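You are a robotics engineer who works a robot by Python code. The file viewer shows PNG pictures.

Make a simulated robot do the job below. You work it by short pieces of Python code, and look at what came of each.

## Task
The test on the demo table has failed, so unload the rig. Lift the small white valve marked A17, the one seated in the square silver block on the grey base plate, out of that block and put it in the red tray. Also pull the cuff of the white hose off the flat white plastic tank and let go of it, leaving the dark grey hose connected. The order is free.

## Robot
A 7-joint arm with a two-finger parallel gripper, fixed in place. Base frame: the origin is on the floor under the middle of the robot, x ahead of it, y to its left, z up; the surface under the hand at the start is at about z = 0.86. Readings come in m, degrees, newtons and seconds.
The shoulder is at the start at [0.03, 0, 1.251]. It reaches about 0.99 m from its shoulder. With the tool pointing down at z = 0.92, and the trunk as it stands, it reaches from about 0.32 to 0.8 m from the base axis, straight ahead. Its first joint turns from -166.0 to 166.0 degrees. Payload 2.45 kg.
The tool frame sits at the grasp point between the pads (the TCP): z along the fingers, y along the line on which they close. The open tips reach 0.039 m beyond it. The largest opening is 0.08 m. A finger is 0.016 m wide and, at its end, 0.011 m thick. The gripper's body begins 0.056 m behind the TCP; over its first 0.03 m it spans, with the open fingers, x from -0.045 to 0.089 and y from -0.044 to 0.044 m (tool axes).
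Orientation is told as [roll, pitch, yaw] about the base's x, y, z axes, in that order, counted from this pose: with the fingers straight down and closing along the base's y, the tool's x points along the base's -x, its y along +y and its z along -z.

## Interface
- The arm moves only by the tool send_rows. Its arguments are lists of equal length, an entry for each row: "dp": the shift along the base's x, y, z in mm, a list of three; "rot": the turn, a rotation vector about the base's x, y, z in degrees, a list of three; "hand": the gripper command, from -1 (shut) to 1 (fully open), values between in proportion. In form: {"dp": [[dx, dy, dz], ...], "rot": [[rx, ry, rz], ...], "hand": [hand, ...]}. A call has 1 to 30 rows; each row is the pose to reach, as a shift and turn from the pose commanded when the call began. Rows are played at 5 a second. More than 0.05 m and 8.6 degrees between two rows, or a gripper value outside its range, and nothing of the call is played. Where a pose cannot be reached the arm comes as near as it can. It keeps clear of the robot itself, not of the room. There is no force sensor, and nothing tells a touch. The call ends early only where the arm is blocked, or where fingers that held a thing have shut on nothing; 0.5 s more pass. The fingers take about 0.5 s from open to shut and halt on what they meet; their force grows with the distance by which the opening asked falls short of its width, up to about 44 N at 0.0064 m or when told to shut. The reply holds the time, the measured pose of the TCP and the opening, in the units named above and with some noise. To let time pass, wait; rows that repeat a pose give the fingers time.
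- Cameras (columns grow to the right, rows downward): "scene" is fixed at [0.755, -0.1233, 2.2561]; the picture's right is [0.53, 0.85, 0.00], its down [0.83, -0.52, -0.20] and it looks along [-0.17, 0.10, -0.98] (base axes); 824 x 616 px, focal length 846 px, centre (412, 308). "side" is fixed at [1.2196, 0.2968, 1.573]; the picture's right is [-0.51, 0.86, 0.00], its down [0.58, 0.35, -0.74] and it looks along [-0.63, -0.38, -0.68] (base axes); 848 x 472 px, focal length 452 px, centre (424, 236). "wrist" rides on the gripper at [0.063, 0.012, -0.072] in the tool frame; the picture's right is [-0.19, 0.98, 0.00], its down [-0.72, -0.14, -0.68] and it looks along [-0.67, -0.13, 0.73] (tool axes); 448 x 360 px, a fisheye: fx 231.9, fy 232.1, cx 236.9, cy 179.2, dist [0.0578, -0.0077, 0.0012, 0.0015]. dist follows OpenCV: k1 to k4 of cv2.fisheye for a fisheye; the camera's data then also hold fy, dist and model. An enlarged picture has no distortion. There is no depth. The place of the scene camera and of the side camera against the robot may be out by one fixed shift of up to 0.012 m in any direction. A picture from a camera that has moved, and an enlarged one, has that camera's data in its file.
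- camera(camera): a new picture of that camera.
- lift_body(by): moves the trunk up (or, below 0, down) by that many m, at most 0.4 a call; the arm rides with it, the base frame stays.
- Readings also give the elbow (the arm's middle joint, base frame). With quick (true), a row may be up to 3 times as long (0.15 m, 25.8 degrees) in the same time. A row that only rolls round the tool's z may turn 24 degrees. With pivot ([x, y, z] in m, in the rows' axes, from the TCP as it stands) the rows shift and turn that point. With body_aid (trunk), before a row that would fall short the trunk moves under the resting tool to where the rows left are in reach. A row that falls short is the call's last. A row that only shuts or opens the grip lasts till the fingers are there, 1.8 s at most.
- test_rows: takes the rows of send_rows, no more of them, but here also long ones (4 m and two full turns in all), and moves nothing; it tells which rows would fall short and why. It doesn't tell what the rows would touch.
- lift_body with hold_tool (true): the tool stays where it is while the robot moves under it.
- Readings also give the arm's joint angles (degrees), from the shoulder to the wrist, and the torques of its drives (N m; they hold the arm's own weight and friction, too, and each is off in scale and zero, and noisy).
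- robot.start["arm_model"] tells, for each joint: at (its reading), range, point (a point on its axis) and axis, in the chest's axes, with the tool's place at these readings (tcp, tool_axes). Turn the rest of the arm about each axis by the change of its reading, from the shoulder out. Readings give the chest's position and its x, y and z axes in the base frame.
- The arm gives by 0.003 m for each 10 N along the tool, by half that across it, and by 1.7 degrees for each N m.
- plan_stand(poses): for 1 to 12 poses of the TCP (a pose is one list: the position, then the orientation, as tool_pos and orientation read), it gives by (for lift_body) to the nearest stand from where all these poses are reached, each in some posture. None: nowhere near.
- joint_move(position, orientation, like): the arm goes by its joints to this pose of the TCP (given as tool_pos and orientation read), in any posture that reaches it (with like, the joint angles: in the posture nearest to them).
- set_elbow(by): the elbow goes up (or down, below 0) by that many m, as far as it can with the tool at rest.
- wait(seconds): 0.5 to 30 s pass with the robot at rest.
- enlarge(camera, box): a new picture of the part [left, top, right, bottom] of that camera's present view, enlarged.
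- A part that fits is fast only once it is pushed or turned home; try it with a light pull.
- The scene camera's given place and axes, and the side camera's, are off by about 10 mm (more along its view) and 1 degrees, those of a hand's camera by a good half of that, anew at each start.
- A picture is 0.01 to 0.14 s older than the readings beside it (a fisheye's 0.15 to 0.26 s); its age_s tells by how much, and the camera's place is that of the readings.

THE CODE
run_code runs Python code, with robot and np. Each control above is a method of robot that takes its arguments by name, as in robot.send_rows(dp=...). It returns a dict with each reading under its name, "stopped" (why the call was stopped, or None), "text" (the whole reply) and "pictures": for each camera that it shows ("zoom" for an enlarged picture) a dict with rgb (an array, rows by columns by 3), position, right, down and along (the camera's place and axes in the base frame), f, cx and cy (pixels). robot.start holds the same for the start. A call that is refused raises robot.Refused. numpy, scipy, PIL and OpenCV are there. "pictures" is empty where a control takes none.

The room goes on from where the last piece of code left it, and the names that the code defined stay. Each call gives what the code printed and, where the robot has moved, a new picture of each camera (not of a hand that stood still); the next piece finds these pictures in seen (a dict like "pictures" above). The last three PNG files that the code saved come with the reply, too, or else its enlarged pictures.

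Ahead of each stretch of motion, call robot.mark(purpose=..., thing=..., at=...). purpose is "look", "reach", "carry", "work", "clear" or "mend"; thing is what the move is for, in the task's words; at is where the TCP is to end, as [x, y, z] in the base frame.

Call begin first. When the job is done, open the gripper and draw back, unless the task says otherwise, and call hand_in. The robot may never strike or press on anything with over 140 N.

Request:
begin()

```text
The code runs in /workdir/runs/start0.
t: 0.0
tool_pos: [0.5355, -0.1396, 1.2518]
orientation: [0.0, 0.0, 0.0]
width: 0.0799
joint angles: [18.2, 21.2, 3.4, 100.0, -1.4, 58.8, -14.3]
joint torques: [-0.46, -19.19, 1.37, -7.41, 0.05, -0.09, 0.04]
elbow: [0.2063, -0.0533, 1.6162]
trunk travel left (down, up): [-0.28, 0.26]
chest position: [-0.0001, -0.001, 1.2511]
chest axes: [[1.0, -0.0002, -0.0003], [0.0002, 1.0, 0.0], [0.0003, 0.0, 1.0]]
at 0 s; pictures: scene, wrist, side
```

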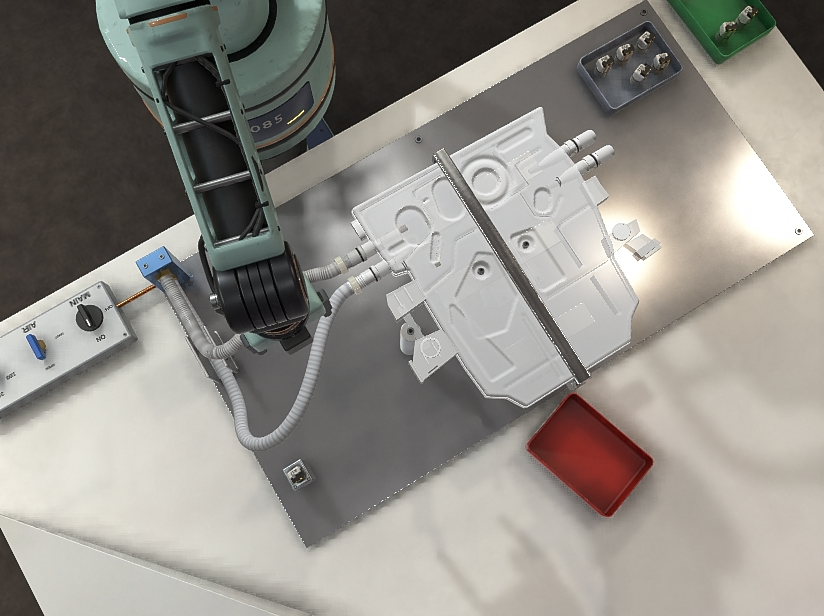

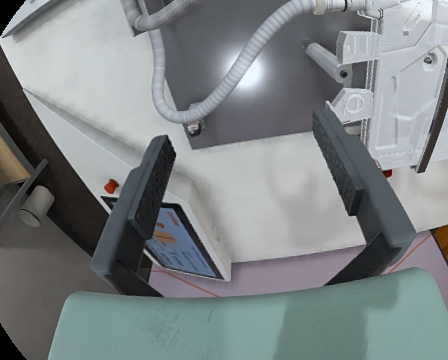

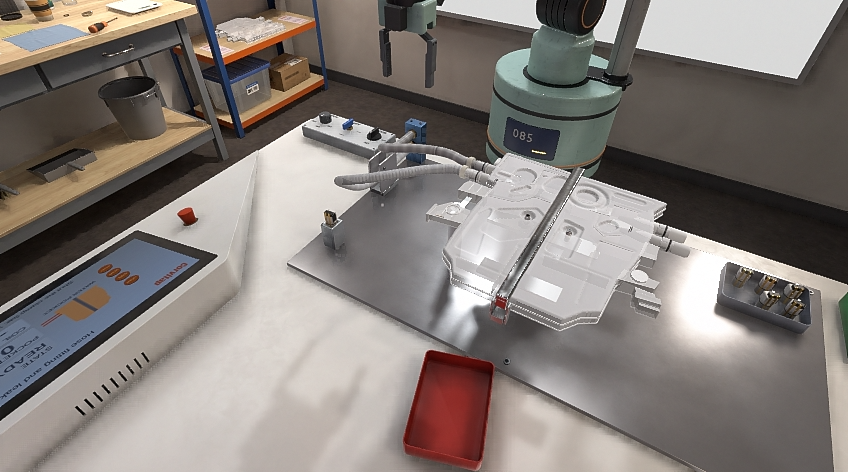

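```python
import json
print(robot.start.keys())
print(robot.start['arm_model'])
for k,p in robot.start['pictures'].items():
    print(k,{a:b for a,b in p.items() if a!='rgb'})
from PIL import Image
def zoom(cam,box,name):
    r=robot.enlarge(camera=cam,box=box)
    p=r['pictures']['zoom']
    Image.fromarray(p['rgb']).save(name+'.png')
    print(name,p['rgb'].shape,{a:b for a,b in p.items() if a!='rgb'})
    return p
z1=zoom('scene',[260,435,340,515],'z1')
z2=zoom('scene',[290,210,430,330],'z2')
z3=zoom('side',[300,190,370,260],'z3')
```

```text
dict_keys(['stopped', 'text', 't', 'tool_pos', 'orientation', 'width', 'joint angles', 'joint torques', 'elbow', 'trunk travel left (down, up)', 'chest position', 'chest axes', 'pictures', 'arm_model'])
{'at': [18.22, 21.16, 3.4, 100.03, -1.41, 58.85, -14.31], 'range': [[-164.0, 164.0], [-84.0, 118.0], [-147.0, 147.0], [2.0, 147.0], [-164.0, 164.0], [-115.0, 115.0], [-172.0, 172.0]], 'point': [[0.0297, 0.0, -0.1728], [0.0296, 0.0, 0.0003], [0.0713, -0.0137, 0.1138], [0.2043, -0.055, 0.3643], [0.3232, -0.0864, 0.3362], [0.5344, -0.1402, 0.2046], [0.5344, -0.1402, 0.1346]], 'axis': [[0.0003, 0.0, -1.0], [0.3126, 0.9499, 0.0001], [0.3426, -0.1129, 0.9327], [0.2596, 0.9655, 0.0215], [0.8295, -0.2115, -0.517], [0.2473, 0.9689, 0.0004], [0.0005, 0.0003, -1.0]], 'slides': [False, False, False, False, False, False, False], 'tcp': [0.5345, -0.1402, 0.001], 'tool_axes': [[-1.0, 0.0002, -0.0005], [0.0002, 1.0, 0.0003], [0.0005, 0.0003, -1.0]]}
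scene {'position': array([ 0.755 , -0.1233,  2.2561]), 'right': array([0.5313, 0.8472, 0.    ]), 'down': array([ 0.8307, -0.521 , -0.1961]), 'along': array([-0.1662,  0.1042, -0.9806]), 'f': 846.2, 'cx': 412.0, 'cy': 308.0, 'age_s': 0.1}
wrist {'position': array([ 0.4734, -0.1285,  1.3238]), 'right': array([ 1.94e-01,  9.81e-01, -6.00e-04]), 'down': array([ 0.7182, -0.1416,  0.6813]), 'along': array([ 0.6682, -0.1327, -0.732 ]), 'f': 231.9, 'cx': 236.9, 'cy': 179.2, 'fy': 232.1, 'dist': array([ 0.0578, -0.0077,  0.0012,  0.0015]), 'model': 'fisheye', 'age_s': 0.229}
side {'position': array([1.2196, 0.2968, 1.573 ]), 'right': array([-0.5113,  0.8594,  0.    ]), 'down': array([ 0.5818,  0.3461, -0.736 ]), 'along': array([-0.6325, -0.3763, -0.677 ]), 'f': 452.0, 'cx': 424.0, 'cy': 236.0, 'age_s': 0.062}
z1 (616, 824, 3) {'position': array([ 0.755 , -0.1233,  2.2561]), 'right': array([0.5313, 0.8472, 0.    ]), 'down': array([ 0.8307, -0.521 , -0.1961]), 'along': array([-0.1662,  0.1042, -0.9806]), 'f': 6515.9, 'cx': 1274.4, 'cy': -977.9, 'age_s': 0.1}
z2 (616, 824, 3) {'position': array([ 0.755 , -0.1233,  2.2561]), 'right': array([0.5313, 0.8472, 0.    ]), 'down': array([ 0.8307, -0.521 , -0.1961]), 'along': array([-0.1662,  0.1042, -0.9806]), 'f': 4343.9, 'cx': 678.9, 'cy': 503.1, 'age_s': 0.1}
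z3 (472, 848, 3) {'position': array([1.2196, 0.2968, 1.573 ]), 'right': array([-0.5113,  0.8594,  0.    ]), 'down': array([ 0.5818,  0.3461, -0.736 ]), 'along': array([-0.6325, -0.3763, -0.677 ]), 'f': 3047.7, 'cx': 1024.1, 'cy': 310.2, 'age_s': 0.062}
at 0 s; pictures: z1.png, z2.png, z3.png
```

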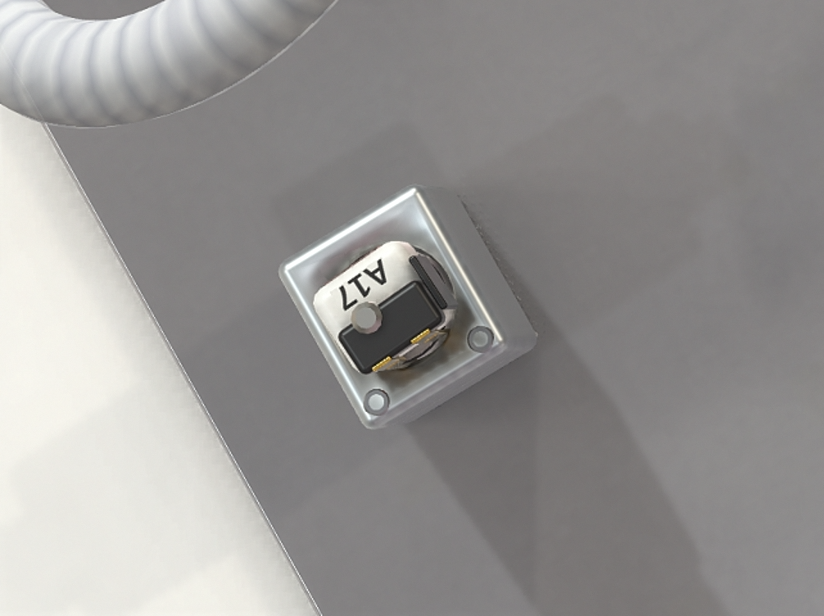

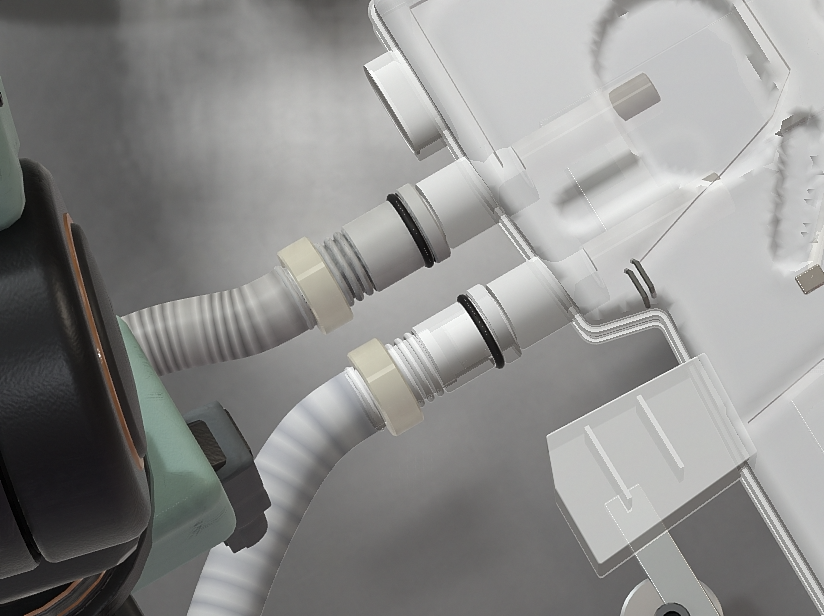

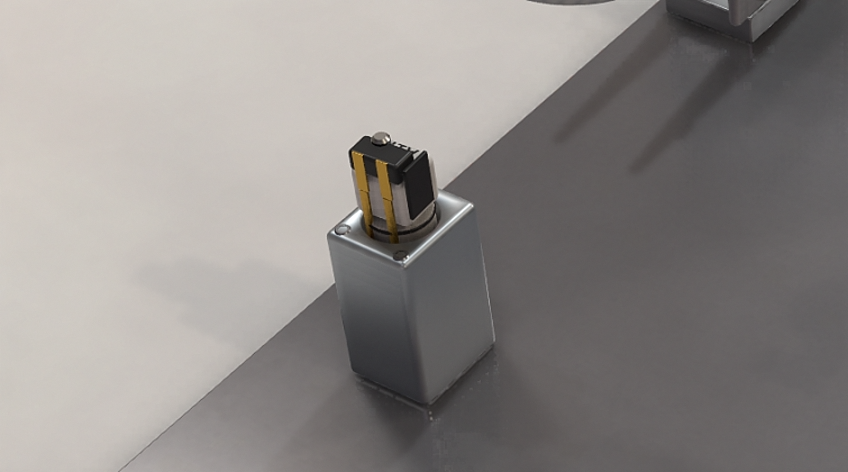

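```python
z4=zoom('side',[440,140,530,200],'z4')
z5=zoom('side',[320,110,520,220],'z5')
z6=zoom('scene',[130,220,430,470],'z6')
```

```text
z4 (472, 848, 3) {'position': array([1.2196, 0.2968, 1.573 ]), 'right': array([-0.5113,  0.8594,  0.    ]), 'down': array([ 0.5818,  0.3461, -0.736 ]), 'along': array([-0.6325, -0.3763, -0.677 ]), 'f': 3555.7, 'cx': -55.9, 'cy': 755.2, 'age_s': 0.062}
z5 (472, 848, 3) {'position': array([1.2196, 0.2968, 1.573 ]), 'right': array([-0.5113,  0.8594,  0.    ]), 'down': array([ 0.5818,  0.3461, -0.736 ]), 'along': array([-0.6325, -0.3763, -0.677 ]), 'f': 1916.4, 'cx': 441.0, 'cy': 537.0, 'age_s': 0.062}
z6 (616, 824, 3) {'position': array([ 0.755 , -0.1233,  2.2561]), 'right': array([0.5313, 0.8472, 0.    ]), 'down': array([ 0.8307, -0.521 , -0.1961]), 'along': array([-0.1662,  0.1042, -0.9806]), 'f': 2085.1, 'cx': 737.2, 'cy': 216.8, 'age_s': 0.1}
at 0 s; pictures: z4.png, z5.png, z6.png
```

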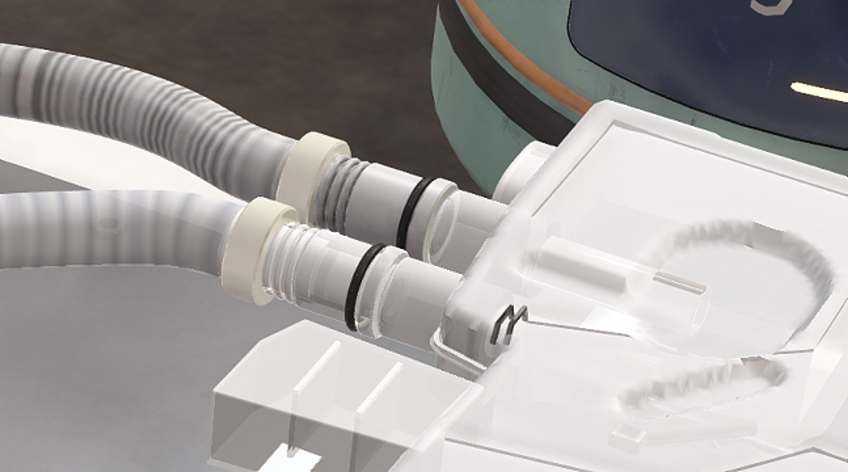

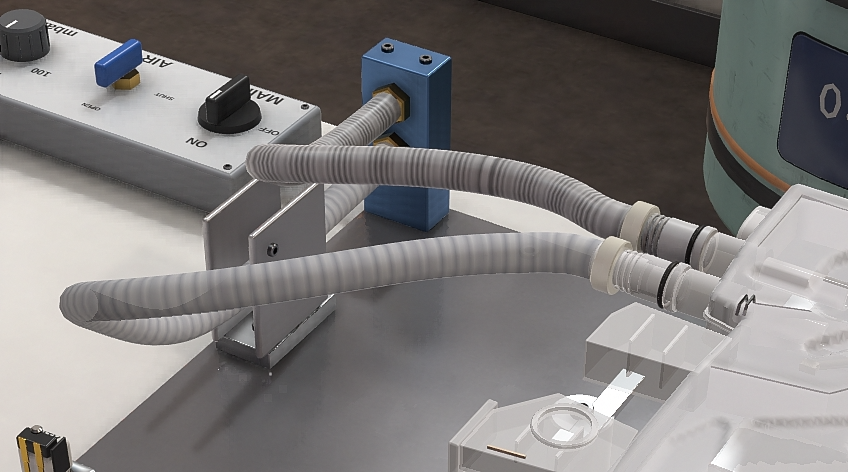

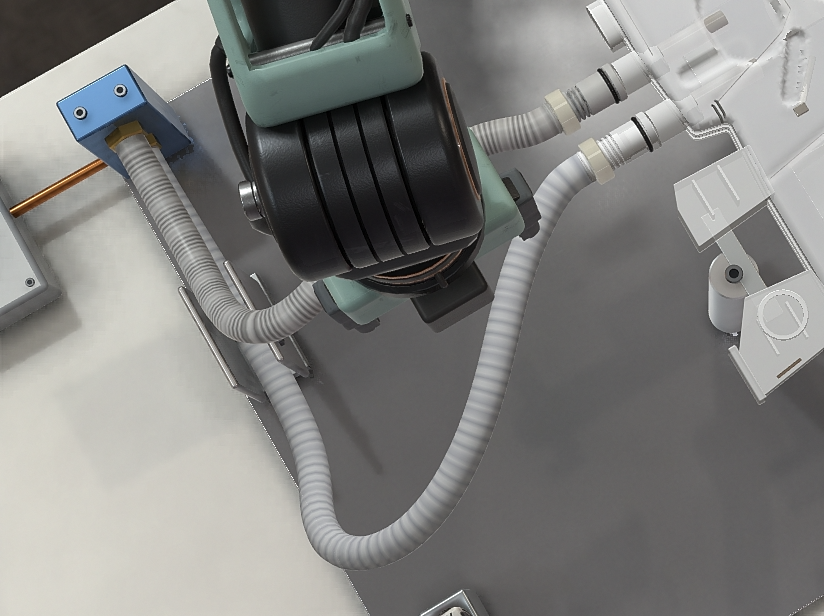

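```python
import cv2
def ray(p,u,v):
    if p.get('model')=='fisheye':
        K=np.array([[p['f'],0,p['cx']],[0,p['fy'],p['cy']],[0,0,1.]])
        x,y=cv2.fisheye.undistortPoints(np.array([[[u,v]]],float),K,np.array(p['dist'],float))[0,0]
    else:
        x=(u-p['cx'])/p['f']; y=(v-p['cy'])/p.get('fy',p['f'])
    d=np.array(p['right'])*x+np.array(p['down'])*y+np.array(p['along'])
    return np.array(p['position'],float),d/np.linalg.norm(d)
def tri(*rs):
    A=np.zeros((3,3));b=np.zeros(3)
    for o,d in rs:
        M=np.eye(3)-np.outer(d,d);A+=M;b+=M@o
    X=np.linalg.solve(A,b)
    return X.round(4),[round(float(np.linalg.norm(np.cross(X-o,d))),4) for o,d in rs]
def atz(r,z):
    o,d=r; return (o+d*(z-o[2])/d[2]).round(4)
def proj(p,X):
    q=np.array(X,float)-p['position']
    c=np.array([q@p['right'],q@p['down'],q@p['along']])
    if p.get('model')=='fisheye':
        K=np.array([[p['f'],0,p['cx']],[0,p['fy'],p['cy']],[0,0,1.]])
        return cv2.fisheye.projectPoints(c.reshape(1,1,3),np.zeros(3),np.zeros(3),K,np.array(p['dist'],float))[0][0,0]
    return np.array([p['cx']+p['f']*c[0]/c[2],p['cy']+p.get('fy',p['f'])*c[1]/c[2]])
print('valve pin',tri(ray(z1,365,317),ray(z3,380,137)))
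print('block screw L',tri(ray(z1,376,402),ray(z3,342,230)))
print('block screw R',tri(ray(z1,480,339),ray(z3,401,256)))
print('block base corner',tri(ray(z1,537,343),ray(z3,430,405)))
print('blue screw1',tri(ray(z6,80,113),ray(z5,387,46)))
print('blue screw2',tri(ray(z6,121,90),ray(z5,426,58)))
print('white ring center',tri(ray(z2,385,387),ray(z4,258,251)))
print('white o-ring',tri(ray(z2,479,333),ray(z4,367,288)))
print('grey ring center',tri(ray(z2,315,286),ray(z4,312,181)))
print('grey o-ring',tri(ray(z2,410,231),ray(z4,419,217)))
z7=zoom('scene',[335,245,415,305],'z7')
z8=zoom('side',[450,155,510,195],'z8')
z9=zoom('scene',[570,10,700,120],'z9')
```

```text
valve pin (array([ 0.6602, -0.2778,  0.9383]), [0.0035, 0.0035])
block screw L (array([ 0.6737, -0.2888,  0.9032]), [0.0039, 0.0039])
block screw R (array([ 0.6737, -0.2642,  0.9026]), [0.0034, 0.0034])
block base corner (array([ 0.6767, -0.2608,  0.8378]), [0.0032, 0.0032])
blue screw1 (array([ 0.2591, -0.3096,  0.964 ]), [0.0052, 0.0052])
blue screw2 (array([ 0.2595, -0.28  ,  0.9637]), [0.005, 0.005])
white ring center (array([ 0.4688, -0.0468,  1.0082]), [0.0015, 0.0015])
white o-ring (array([ 0.469 , -0.0141,  1.0075]), [0.0007, 0.0007])
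grey ring center (array([ 0.432 , -0.0485,  1.0098]), [0.0015, 0.0015])
grey o-ring (array([ 0.4321, -0.0155,  1.0089]), [0.001, 0.001])
z7 (616, 824, 3) {'position': array([ 0.755 , -0.1233,  2.2561]), 'right': array([0.5313, 0.8472, 0.    ]), 'down': array([ 0.8307, -0.521 , -0.1961]), 'along': array([-0.1662,  0.1042, -0.9806]), 'f': 8687.9, 'cx': 791.9, 'cy': 646.8, 'age_s': 0.1}
z8 (472, 848, 3) {'position': array([1.2196, 0.2968, 1.573 ]), 'right': array([-0.5113,  0.8594,  0.    ]), 'down': array([ 0.5818,  0.3461, -0.736 ]), 'along': array([-0.6325, -0.3763, -0.677 ]), 'f': 5333.5, 'cx': -236.8, 'cy': 955.8, 'age_s': 0.062}
z9 (616, 824, 3) {'position': array([ 0.755 , -0.1233,  2.2561]), 'right': array([0.5313, 0.8472, 0.    ]), 'down': array([ 0.8307, -0.521 , -0.1961]), 'along': array([-0.1662,  0.1042, -0.9806]), 'f': 4738.8, 'cx': -836.8, 'cy': 1668.8, 'age_s': 0.1}
at 0 s; pictures: z7.png, z8.png, z9.png
```

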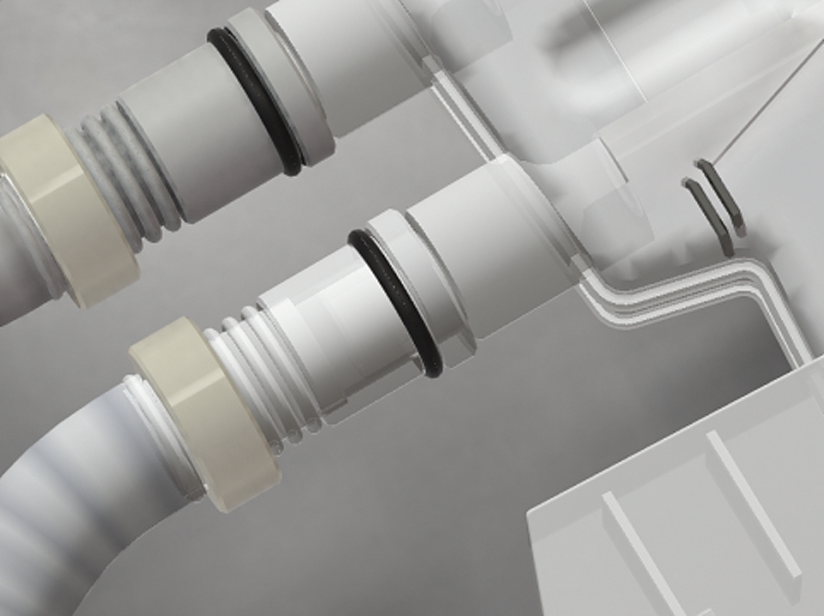

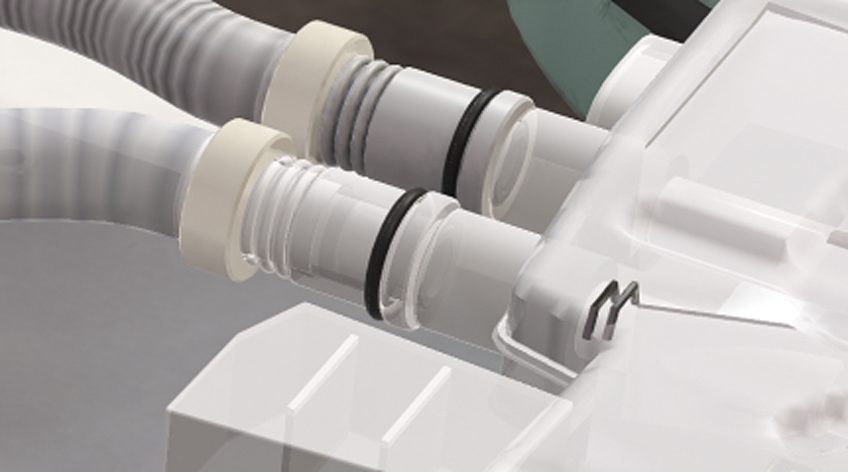

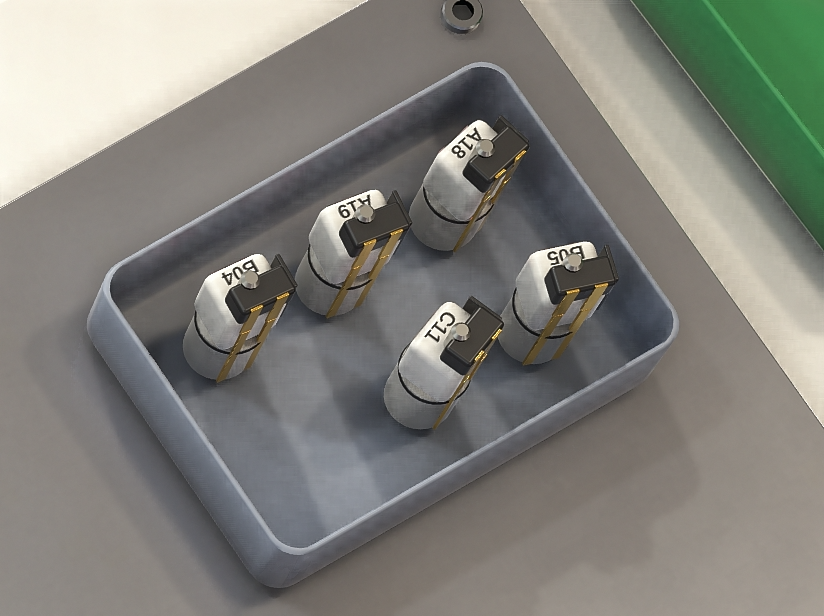

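```python
z10=zoom('side',[360,0,460,100],'z10')
w1=zoom('wrist',[160,95,230,160],'w1')
w2=zoom('wrist',[280,0,400,100],'w2')
```

```text
z10 (472, 848, 3) {'position': array([1.2196, 0.2968, 1.573 ]), 'right': array([-0.5113,  0.8594,  0.    ]), 'down': array([ 0.5818,  0.3461, -0.736 ]), 'along': array([-0.6325, -0.3763, -0.677 ]), 'f': 2133.4, 'cx': 490.1, 'cy': 1113.9, 'age_s': 0.062}
w1 (448, 448, 3) {'position': array([ 0.4734, -0.1285,  1.3238]), 'right': array([ 1.94e-01,  9.81e-01, -6.00e-04]), 'down': array([ 0.7182, -0.1416,  0.6813]), 'along': array([ 0.6682, -0.1327, -0.732 ]), 'f': 1376.6, 'cx': 489.1, 'cy': 548.9, 'age_s': 0.229}
w2 (448, 448, 3) {'position': array([ 0.4734, -0.1285,  1.3238]), 'right': array([ 1.94e-01,  9.81e-01, -6.00e-04]), 'down': array([ 0.7182, -0.1416,  0.6813]), 'along': array([ 0.6682, -0.1327, -0.732 ]), 'f': 534.6, 'cx': -104.0, 'cy': 621.8, 'age_s': 0.229}
at 0 s; pictures: z10.png, w1.png, w2.png
```

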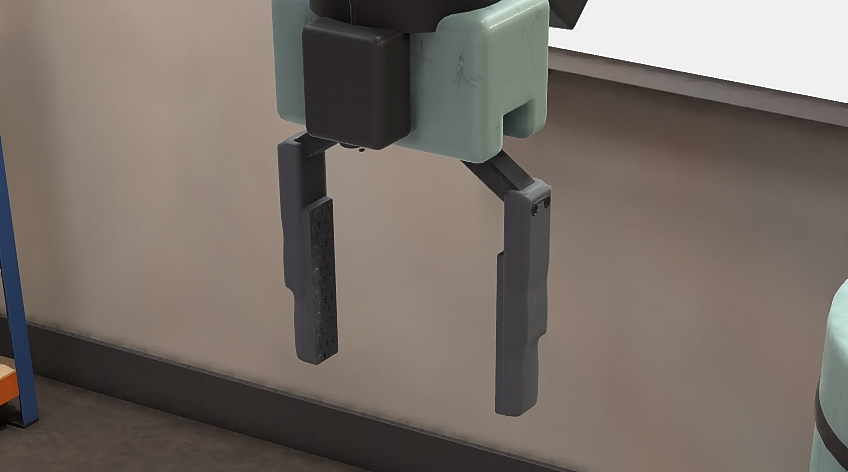

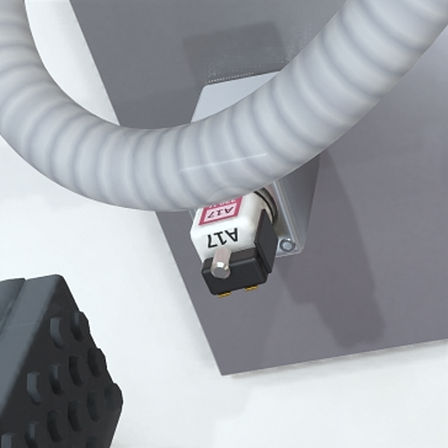

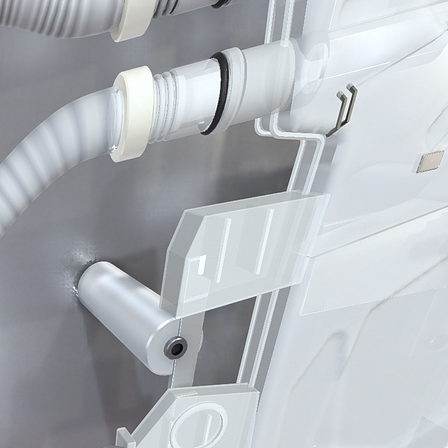

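```python
z11=zoom('side',[710,250,820,340],'z11')
z12=zoom('side',[380,335,540,472],'z12')
z13=zoom('scene',[500,360,680,530],'z13')
```

```text
z11 (472, 848, 3) {'position': array([1.2196, 0.2968, 1.573 ]), 'right': array([-0.5113,  0.8594,  0.    ]), 'down': array([ 0.5818,  0.3461, -0.736 ]), 'along': array([-0.6325, -0.3763, -0.677 ]), 'f': 2370.4, 'cx': -1364.4, 'cy': -73.4, 'age_s': 0.062}
z12 (472, 848, 3) {'position': array([1.2196, 0.2968, 1.573 ]), 'right': array([-0.5113,  0.8594,  0.    ]), 'down': array([ 0.5818,  0.3461, -0.736 ]), 'along': array([-0.6325, -0.3763, -0.677 ]), 'f': 1557.2, 'cx': 300.0, 'cy': -341.1, 'age_s': 0.062}
z13 (616, 824, 3) {'position': array([ 0.755 , -0.1233,  2.2561]), 'right': array([0.5313, 0.8472, 0.    ]), 'down': array([ 0.8307, -0.521 , -0.1961]), 'along': array([-0.1662,  0.1042, -0.9806]), 'f': 3066.3, 'cx': -233.0, 'cy': -188.4, 'age_s': 0.1}
at 0 s; pictures: z11.png, z12.png, z13.png
```

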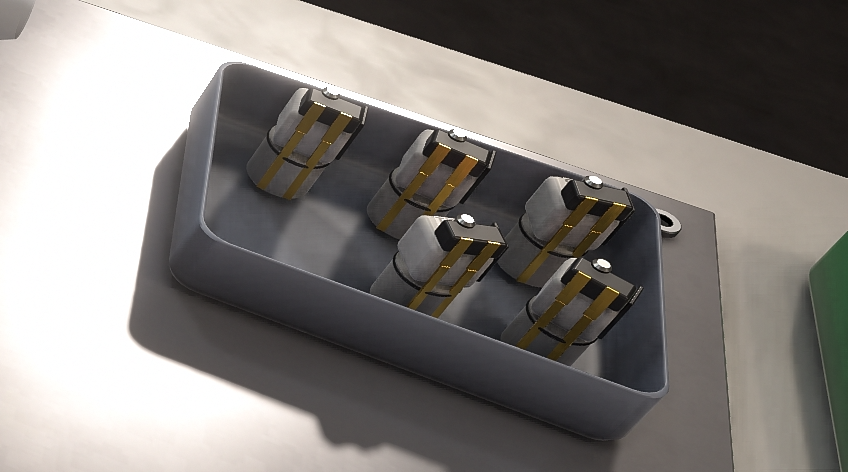

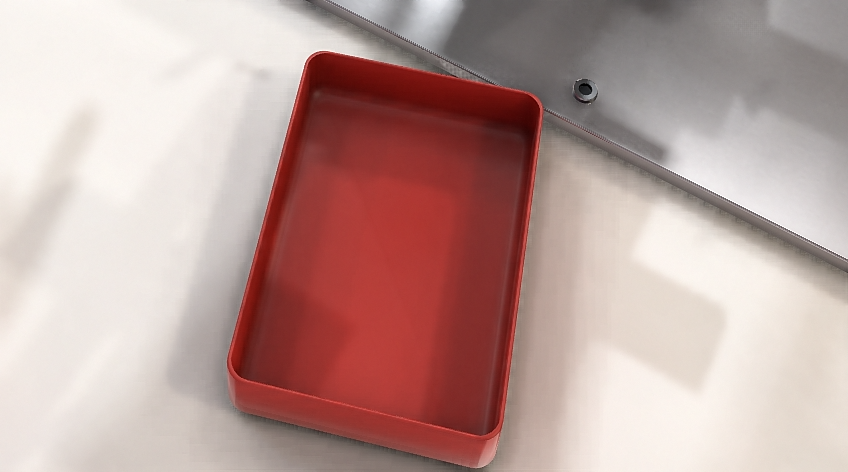

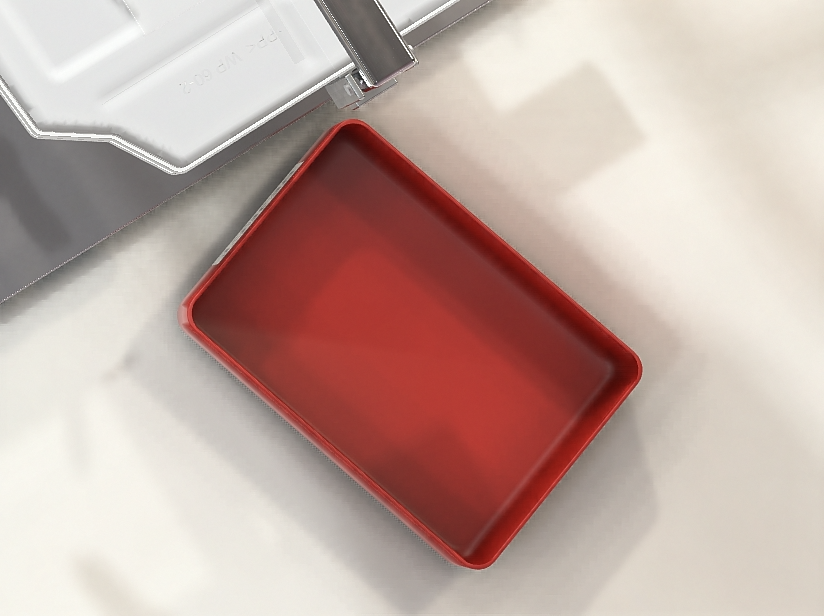

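```python
z14=zoom('scene',[270,515,350,575],'z14')
z15=zoom('side',[260,240,340,285],'z15')
w3=zoom('wrist',[90,0,220,110],'w3')
```

```text
z14 (616, 824, 3) {'position': array([ 0.755 , -0.1233,  2.2561]), 'right': array([0.5313, 0.8472, 0.    ]), 'down': array([ 0.8307, -0.521 , -0.1961]), 'along': array([-0.1662,  0.1042, -0.9806]), 'f': 8687.9, 'cx': 1459.2, 'cy': -2125.2, 'age_s': 0.1}
z15 (472, 848, 3) {'position': array([1.2196, 0.2968, 1.573 ]), 'right': array([-0.5113,  0.8594,  0.    ]), 'down': array([ 0.5818,  0.3461, -0.736 ]), 'along': array([-0.6325, -0.3763, -0.677 ]), 'f': 4740.9, 'cx': 1724.6, 'cy': -42.0, 'age_s': 0.062}
w3 (448, 448, 3) {'position': array([ 0.4734, -0.1285,  1.3238]), 'right': array([ 1.94e-01,  9.81e-01, -6.00e-04]), 'down': array([ 0.7182, -0.1416,  0.6813]), 'along': array([ 0.6682, -0.1327, -0.732 ]), 'f': 548.3, 'cx': 488.9, 'cy': 605.9, 'age_s': 0.229}
at 0 s; pictures: z14.png, z15.png, w3.png
```

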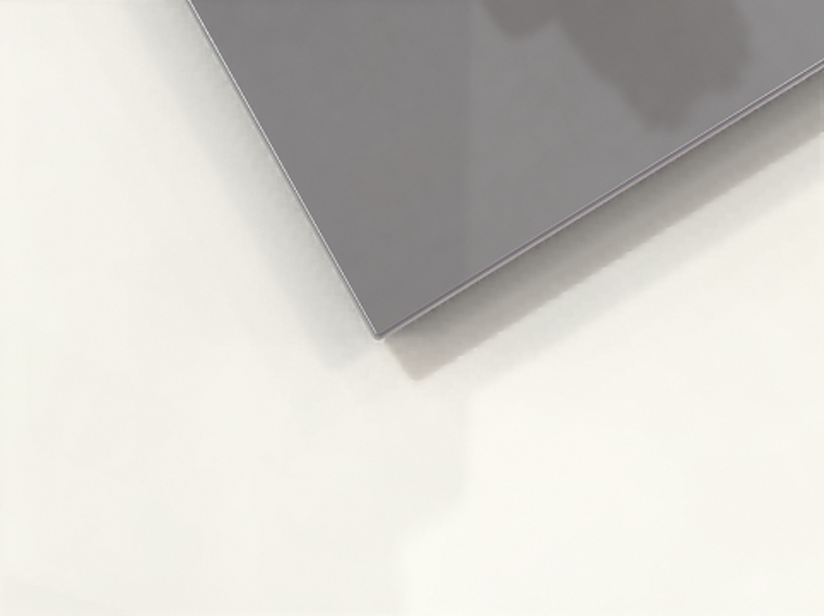

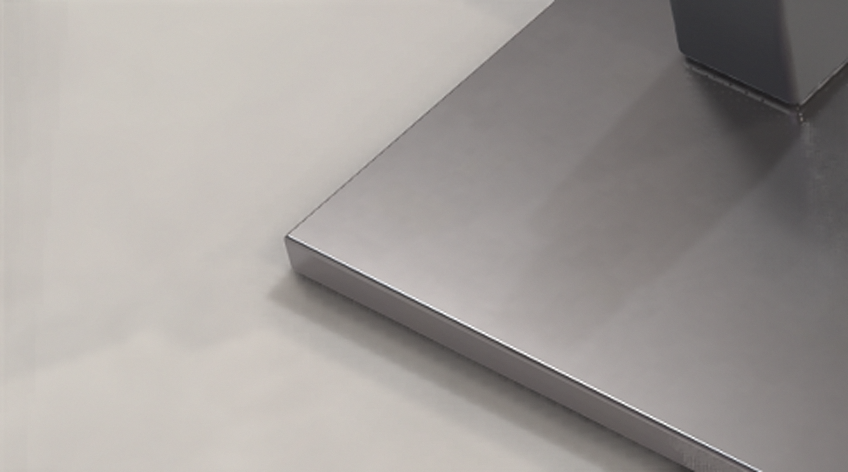

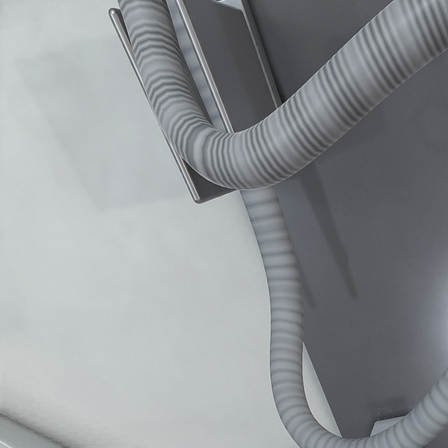

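```python
w4=zoom('wrist',[110,120,200,250],'w4')
w5=zoom('wrist',[290,95,400,225],'w5')
z16=zoom('side',[375,50,445,95],'z16')
T=np.array(robot.start['tool_pos'])
for sy in(-1,1):
  for sx in(-1,1):
    X=T+[sx*.008,sy*.04,-.039]
    print(sy,sx,proj(z16,X).round(),proj(w4,X).round(),proj(w5,X).round())
```

```text
w4 (448, 448, 3) {'position': array([ 0.4734, -0.1285,  1.3238]), 'right': array([ 1.94e-01,  9.81e-01, -6.00e-04]), 'down': array([ 0.7182, -0.1416,  0.6813]), 'along': array([ 0.6682, -0.1327, -0.732 ]), 'f': 714.2, 'cx': 500.8, 'cy': 202.7, 'age_s': 0.229}
w5 (448, 448, 3) {'position': array([ 0.4734, -0.1285,  1.3238]), 'right': array([ 1.94e-01,  9.81e-01, -6.00e-04]), 'down': array([ 0.7182, -0.1416,  0.6813]), 'along': array([ 0.6682, -0.1327, -0.732 ]), 'f': 664.3, 'cx': -138.0, 'cy': 293.2, 'age_s': 0.229}
z16 (472, 848, 3) {'position': array([1.2196, 0.2968, 1.573 ]), 'right': array([-0.5113,  0.8594,  0.    ]), 'down': array([ 0.5818,  0.3461, -0.736 ]), 'along': array([-0.6325, -0.3763, -0.677 ]), 'f': 4740.9, 'cx': 570.8, 'cy': 1950.9, 'age_s': 0.062}
-1 -1 [265. 285.] [273.  33.] [-350.  135.]
-1 1 [216. 317.] [308. 107.] [-318.  204.]
1 -1 [646. 383.] [746. -54.] [90. 54.]
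1 1 [600. 417.] [742.  34.] [ 87. 136.]
at 0 s; pictures: w4.png, w5.png, z16.png
```

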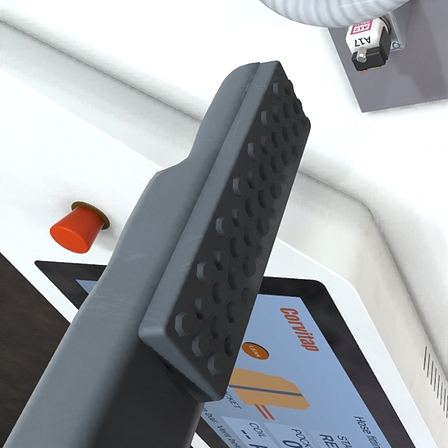

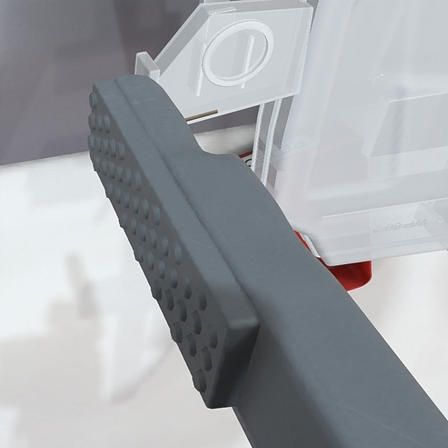

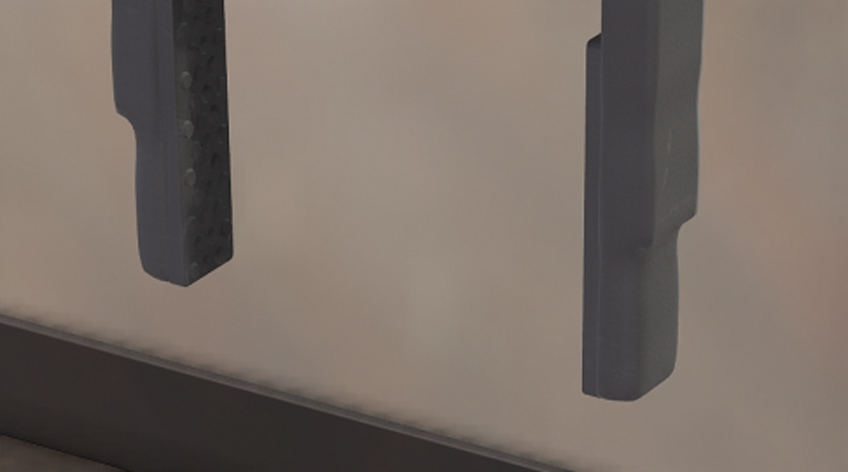

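```python
from scipy.spatial.transform import Rotation as Rot
from scipy.optimize import least_squares
S0=robot.start['pictures']
def camname(p):
    if np.allclose(p['position'],S0['scene']['position'],atol=1e-3): return 'scene'
    if np.allclose(p['position'],S0['side']['position'],atol=1e-3): return 'side'
    return 'wrist'
CAL={'scene':np.zeros(6),'side':np.zeros(6),'wrist':np.zeros(6)}
def cor(p,cal=None):
    c=(cal or CAL)[camname(p)]
    A=np.array([p['right'],p['down'],p['along']],float).T
    q={k:v for k,v in p.items()}
    q['position']=np.array(p['position'])+A@c[:3]
    B=A@Rot.from_rotvec(c[3:]).as_matrix()
    q['right'],q['down'],q['along']=B.T
    return q
OBS={
'pin':[(z1,365,317),(z3,380,137),(w1,220,270)],
'scrR':[(z1,480,339),(z3,401,256),(w1,287,244)],
'scrL':[(z1,376,402),(z3,342,230)],
'plate':[(z14,379,338),(z15,286,237),(w1,221,375)],
'blue1':[(z6,80,113),(z5,387,46)],
'blue2':[(z6,121,90),(z5,426,58)],
'wring':[(z7,205,415),(z8,238,200),(w2,133,114)],
'woring':[(z7,391,305),(z8,398,254),(w2,212,93)],
'gring':[(z2,315,286),(z4,312,181)],
'goring':[(z7,252,102),(z8,472,153)],
'post':[(z6,733,273),(w2,176,348)],
'tab':[(z6,800,108),(w2,431,161)],
'B04':[(z9,250,279),(z11,331,92)],
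'A19':[(z9,365,212),(z11,458,133)],
'A18':[(z9,485,147),(z11,593,181)],
'C11':[(z9,460,331),(z11,466,219)],
'B05':[(z9,573,261),(z11,602,264)],
'pscrew':[(z9,462,11),(z11,668,221)],
'guideA':[(z6,235,387),(z5,205,221),(w3,198,200)],
'guideB':[(z6,181,289),(w3,113,11)],
'earA':[(z7,528,514),(z8,167,409),(w2,177,318)],
}
del OBS['earA']
KNOWN=[(z16,233,258,T+[-.008,-.04,-.039]),(z16,187,287,T+[.008,-.04,-.039]),(z16,583,393,T+[.008,.04,-.039]),
 (w4,279,61,T+[-.008,-.04,-.039]),(w4,311,125,T+[.008,-.04,-.039]),(w5,93,82,T+[-.008,.04,-.039]),(w5,90,157,T+[.008,.04,-.039])]
def adjust(verbose=True,extra=None):
    names=list(OBS)
    X0=np.array([tri(*[ray(cor(p),u,v) for p,u,v in OBS[n]])[0] for n in names])
    def unpack(x):
        return {'scene':x[:6],'side':x[6:12],'wrist':x[12:18]},x[18:21],dict(zip(names,x[21:].reshape(-1,3)))
    def err(p,u,v,X,cal):
        q=cor(p,cal);o,d=ray(q,u,v);return np.cross(X-o,d)
    def res(x):
        cal,sh,P=unpack(x);r=[]
        for n in names:
            for p,u,v in OBS[n]: r+=list(err(p,u,v,P[n],cal)/.0007)
        for p,u,v,X in KNOWN: r+=list(err(p,u,v,X,cal)/.001)
        for c in('scene','side'):
            A=np.array([S0[c]['right'],S0[c]['down'],S0[c]['along']])
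            r+=list((cal[c][:3]-A@sh)/[.006,.006,.012])+list(cal[c][3:]/np.radians(.6))
        r+=list(sh/.005)+list(cal['wrist'][:3]/[.0035,.0035,.006])+list(cal['wrist'][3:]/np.radians(.35))
        r+=[(P['plate'][2]-.86)/.005,(P['pscrew'][2]-P['plate'][2]-.002)/.003]
        if extra: r+=extra(P)
        return np.array(r)
    s=least_squares(res,np.r_[CAL['scene'],CAL['side'],CAL['wrist'],np.zeros(3),X0.ravel()],x_scale=.01)
    cal,sh,P=unpack(s.x);CAL.update(cal)
    sd=np.sqrt(np.diag(np.linalg.inv(s.jac.T@s.jac)))[21:].reshape(-1,3)
    if verbose:
        print('cost',s.cost,'shift',sh.round(4))
        for c in cal: print(c,(cal[c][:3]*1000).round(1),np.degrees(cal[c][3:]).round(2))
        for n,e in zip(names,sd): print(n,P[n].round(4),'sd',(e*1000).round(1),[round(np.linalg.norm(err(p,u,v,P[n],cal))*1000,1) for p,u,v in OBS[n]])
        print([round(np.linalg.norm(err(p,u,v,X,cal))*1000,1) for p,u,v,X in KNOWN])
    return P
P=adjust()
def R_(p,u,v): return ray(cor(p),u,v)
print('tray',[tri(R_(z13,*a),R_(z12,*b)) for a,b in [((188,313),(313,55)),((348,121),(539,98)),((641,371),(496,434)),((478,567),(231,374))]])
print('hose apex',tri(R_(z6,345,545),R_(z5,82,303)))
```

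```text
cost 9.187215973080542 shift [ 0.0004  0.0005 -0.0027]
scene [ 5.  -1.1 15.8] [-0.27  0.58 -0.84]
side [-3.4  2.   9.6] [ 0.04  0.61 -0.25]
wrist [-0.3 -3.9 -1.5] [-0.05 -0.2  -0.03]
pin [ 0.675  -0.2553  0.9539] sd [1.7 1.6 2.1] [np.float64(0.1), np.float64(0.2), np.float64(0.3)]
scrR [ 0.6885 -0.2417  0.9204] sd [1.8 1.6 2.4] [np.float64(0.1), np.float64(0.0), np.float64(0.1)]
scrL [ 0.6885 -0.2655  0.9207] sd [1.9 1.8 2.5] [np.float64(0.2), np.float64(0.2)]
plate [ 0.7759 -0.3038  0.8583] sd [2.4 2.2 2.7] [np.float64(0.2), np.float64(0.2), np.float64(0.1)]
blue1 [ 0.2841 -0.2898  0.976 ] sd [2.6 2.  3.6] [np.float64(0.1), np.float64(0.1)]
blue2 [ 0.2842 -0.2611  0.9759] sd [2.6 1.9 3.6] [np.float64(0.1), np.float64(0.1)]
wring [ 0.4859 -0.0338  1.02  ] sd [1.2 1.2 1.8] [np.float64(0.4), np.float64(0.0), np.float64(0.4)]
woring [ 0.4856 -0.0026  1.0194] sd [1.3 1.3 1.8] [np.float64(0.4), np.float64(0.4), np.float64(0.2)]
gring [ 0.4502 -0.0362  1.0214] sd [1.6 1.3 2.1] [np.float64(0.1), np.float64(0.1)]
goring [ 0.4497 -0.0045  1.0194] sd [1.6 1.4 2.1] [np.float64(0.0), np.float64(0.0)]
post [0.5855 0.0014 1.0108] sd [1.5 1.5 2.7] [np.float64(0.1), np.float64(0.1)]
tab [0.5237 0.0858 1.0298] sd [1.5 2.  2.7] [np.float64(0.3), np.float64(0.3)]
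B04 [0.3457 0.5389 0.9122] sd [3.7 4.9 3.2] [np.float64(0.2), np.float64(0.2)]
A19 [0.3457 0.5811 0.9128] sd [3.8 5.2 3.2] [np.float64(0.2), np.float64(0.2)]
A18 [0.3467 0.6249 0.9123] sd [4.  5.5 3.3] [np.float64(0.3), np.float64(0.3)]
C11 [0.3929 0.5841 0.9128] sd [3.7 5.1 3.2] [np.float64(0.0), np.float64(0.0)]
B05 [0.3917 0.6266 0.9127] sd [3.9 5.4 3.3] [np.float64(0.2), np.float64(0.2)]
pscrew [0.2878 0.6753 0.8607] sd [4.4 6.  3.5] [np.float64(0.6), np.float64(0.6)]
guideA [ 0.4792 -0.2927  0.9542] sd [1.5 1.7 2.6] [np.float64(0.2), np.float64(0.3), np.float64(0.2)]
guideB [ 0.4084 -0.2919  0.9553] sd [1.8 2.  4.6] [np.float64(0.0), np.float64(0.0)]
[np.float64(0.8), np.float64(0.2), np.float64(1.1), np.float64(0.9), np.float64(0.8), np.float64(0.6), np.float64(0.3)]
tray [(array([0.8242, 0.0767, 0.8816]), [0.0006, 0.0006]), (array([0.7896, 0.1844, 0.8827]), [0.0011, 0.0011]), (array([0.947 , 0.234 , 0.8844]), [0.0017, 0.0017]), (array([0.9804, 0.1257, 0.8805]), [0.0, 0.0])]
hose apex (array([ 0.6017, -0.28  ,  0.9765]), [0.0009, 0.0009])
at 0 s; pictures: none, as the robot has not moved
```

```python
z17=zoom('side',[425,235,565,350],'z17')
z18=zoom('scene',[470,340,610,430],'z18')
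z19=zoom('scene',[190,230,350,370],'z19')
```

```text
z17 (472, 848, 3) {'position': array([1.2196, 0.2968, 1.573 ]), 'right': array([-0.5113,  0.8594,  0.    ]), 'down': array([ 0.5818,  0.3461, -0.736 ]), 'along': array([-0.6325, -0.3763, -0.677 ]), 'f': 1855.1, 'cx': 132.6, 'cy': 4.1, 'age_s': 0.062}
z18 (616, 824, 3) {'position': array([ 0.755 , -0.1233,  2.2561]), 'right': array([0.5313, 0.8472, 0.    ]), 'down': array([ 0.8307, -0.521 , -0.1961]), 'along': array([-0.1662,  0.1042, -0.9806]), 'f': 4980.6, 'cx': -341.4, 'cy': -145.2, 'age_s': 0.1}
z19 (616, 824, 3) {'position': array([ 0.755 , -0.1233,  2.2561]), 'right': array([0.5313, 0.8472, 0.    ]), 'down': array([ 0.8307, -0.521 , -0.1961]), 'along': array([-0.1662,  0.1042, -0.9806]), 'f': 3723.4, 'cx': 1036.8, 'cy': 343.2, 'age_s': 0.1}
at 0 s; pictures: z17.png, z18.png, z19.png
```

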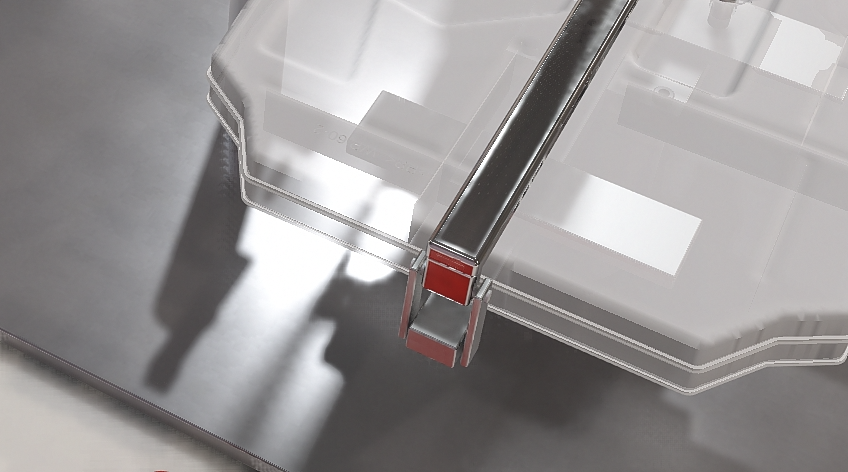

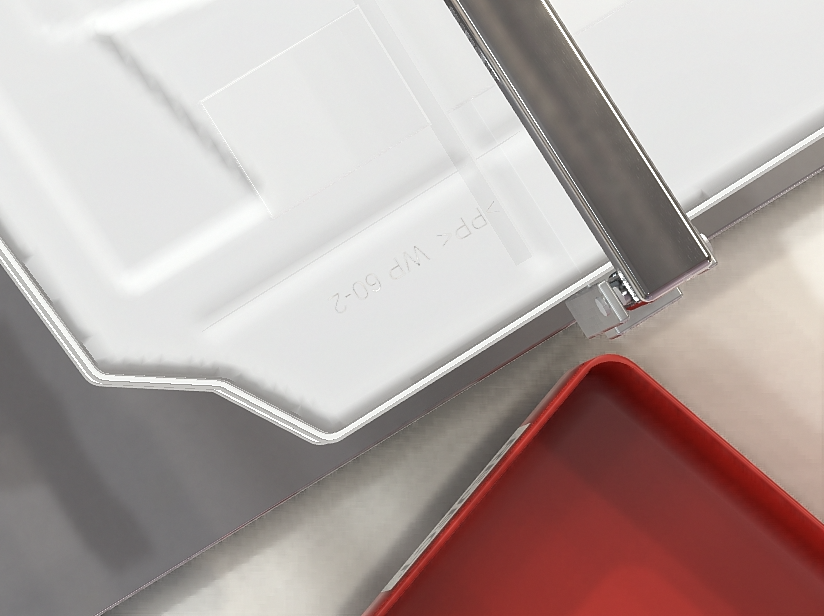

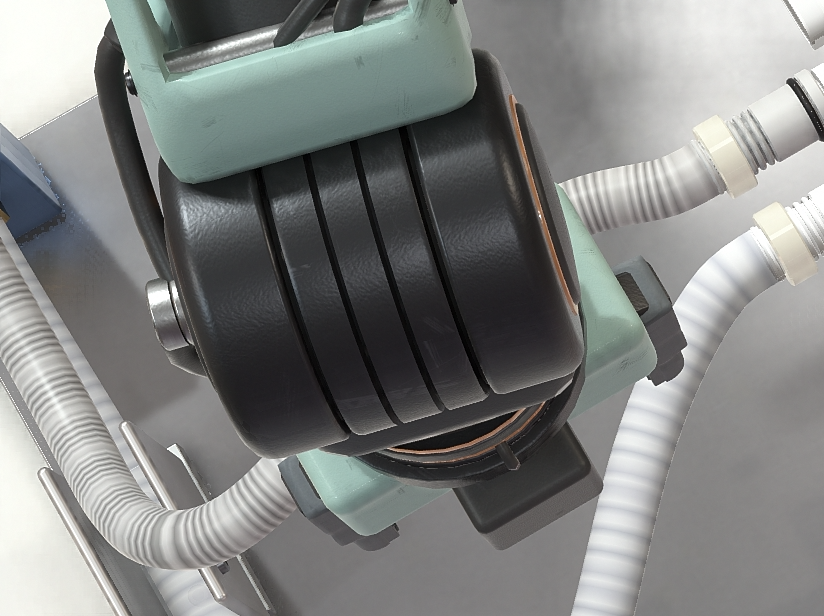

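```python
print('tank corner',tri(R_(z18,328,436),R_(z17,246,177)))
print('tank corner2',tri(R_(z18,97,376),R_(z17,209,72)))
print('bar L',tri(R_(z18,645,300),R_(z17,430,245)))
print('bar R',tri(R_(z18,713,260),R_(z17,478,259)))
print('latch',tri(R_(z18,620,335),R_(z17,407,345)))
# hose centre line
from scipy.interpolate import splprep,splev
def spl(pts,n=400):
    t,u=splprep(np.array(pts,float).T,s=0,k=3);return np.array(splev(np.linspace(0,1,n),t)).T
a=[(580,170),(550,195),(520,250),(503,320),(488,390),(462,465),(425,520),(385,548),(350,550)]
b=spl([(600,258),(550,253),(480,254),(400,262),(300,276),(200,292),(120,301),(80,303),(70,303)])
HOSE=[]
for u,v in a:
    best=min((tri(R_(z6,u,v),R_(z5,*q)) for q in b),key=lambda t:t[1][0]);print(best);HOSE.append(best[0])
# valve
for n,q in dict(a=(312,292),b=(408,238),c=(447,318),d=(363,375)).items(): print(n,atz(R_(z1,*q),.946))
print('blk cap corner L',tri(R_(z1,363,374),R_(z3,350,150)),'R',tri(R_(z1,441,323),R_(z3,397,166)))
print('blk cap back L',tri(R_(z1,338,333),R_(w1,203,266)))
# gripper
for n,(qa,qb) in dict(box1=((478,530),(304,27)),box2=((590,462),(381,40))).items(): print(n,tri(R_(z19,*qa),R_(z10,*qb))[0]-T)
def atx(r,x):
    o,d=r; return (o+d*(x-o[0])/d[0]).round(4)
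for n,q,dx in [('finger top',(505,193),.008),('link lo',(503,203),.005),('link hi',(462,162),.005),('pad top',(497,255),.008),('body corner',(483,162),.022)]: print(n,atx(R_(z10,*q),T[0]+dx)-T)
AM=robot.start['arm_model']
def fk(q,chest=np.array([0,0,1.2511])):
    R=np.eye(3);t=np.zeros(3);pts=[]
    for i in range(7):
        p=np.array(AM['point'][i]);ax=np.array(AM['axis'][i]);ax=ax/np.linalg.norm(ax)
        pts.append(R@p+t+chest)
        Ri=Rot.from_rotvec(ax*np.radians(q[i]-AM['at'][i])).as_matrix()
        t=t+R@(p-Ri@p);R=R@Ri
    return R@np.array(AM['tcp'])+t+chest,R@np.array(AM['tool_axes']).T,pts
print(fk([0,90,0,2,0,88,0]))
for pitch in(0,-10,-15,-20,-25):
    for x,y in[(.83,.135),(.85,.143),(.87,.15)]:
        d=Rot.from_euler('xyz',[0,pitch,10],degrees=True).apply([0,0,-1])
        p=np.array([x,y,.885])-.04*d
        print(pitch,x,robot.plan_stand(poses=[list(p)+[0,pitch,10]])['text'])
```

```text
tank corner (array([0.7674, 0.0849, 1.0218]), [0.0002, 0.0002])
tank corner2 (array([0.7255, 0.0446, 1.0236]), [0.0007, 0.0007])
bar L (array([0.7793, 0.1654, 1.0419]), [0.0008, 0.0008])
bar R (array([0.7798, 0.1839, 1.0459]), [0.0008, 0.0008])
latch (array([0.7851, 0.1664, 0.9895]), [0.0003, 0.0003])
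(array([ 0.4861, -0.0453,  1.0213]), [0.0, 0.0])
(array([ 0.4892, -0.0683,  1.0173]), [0.0001, 0.0001])
(array([ 0.5084, -0.1002,  1.0161]), [0.0001, 0.0001])
(array([ 0.5401, -0.1301,  1.0187]), [0.0001, 0.0001])
(array([ 0.5716, -0.1584,  1.0202]), [0.0, 0.0])
(array([ 0.6011, -0.1934,  1.0162]), [0.0, 0.0])
(array([ 0.6164, -0.2284,  1.0069]), [0.0001, 0.0001])
(array([ 0.617 , -0.2579,  0.9943]), [0.0, 0.0])
(array([ 0.6055, -0.2778,  0.9796]), [0.0001, 0.0001])
a [ 0.665  -0.2627  0.946 ]
b [ 0.6658 -0.2416  0.946 ]
c [ 0.683  -0.2428  0.946 ]
d [ 0.6839 -0.2621  0.946 ]
blk cap corner L (array([ 0.6839, -0.261 ,  0.9524]), [0.0003, 0.0003]) R (array([ 0.6832, -0.2431,  0.9531]), [0.0006, 0.0006])
blk cap back L (array([ 0.6748, -0.2615,  0.9497]), [0.0004, 0.0004])
box1 [ 0.0445 -0.0152  0.0967]
box2 [0.0445 0.0159 0.0974]
finger top [0.008  0.044  0.0428]
link lo [0.005  0.0415 0.038 ]
link hi [0.005  0.0244 0.049 ]
pad top [0.008  0.0411 0.0205]
body corner [0.022  0.0431 0.0572]
(array([ 8.10780265e-01, -7.27051679e-06,  1.03492866e+00]), array([[-1.00000007e+00,  5.31007293e-06,  3.84381840e-04],
       [ 5.11578405e-06,  1.00000006e+00, -1.15105153e-04],
       [-3.84442422e-04, -1.15203109e-04, -1.00000009e+00]]), [array([0.0297, 0.    , 1.0783]), array([ 2.96024101e-02, -1.50298781e-05,  1.25140000e+00]), array([1.51293933e-01, 2.72036923e-05, 1.25143894e+00]), array([4.35168292e-01, 7.11067890e-05, 1.21193848e+00]), array([5.56254263e-01, 2.36217345e-05, 1.24730747e+00]), array([8.10697515e-01, 8.52433216e-05, 1.23852865e+00]), array([8.10695704e-01, 4.81810642e-05, 1.16852866e+00])])
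0 0.83 by: None
0 0.85 by: None
0 0.87 by: None
-10 0.83 by: None
-10 0.85 by: None
-10 0.87 by: None
-15 0.83 by: None
-15 0.85 by: None
-15 0.87 by: None
-20 0.83 by: -0.1
-20 0.85 by: None
-20 0.87 by: None
-25 0.83 by: -0.1
-25 0.85 by: -0.1
-25 0.87 by: None
at 0 s; pictures: scene, wrist, side
```

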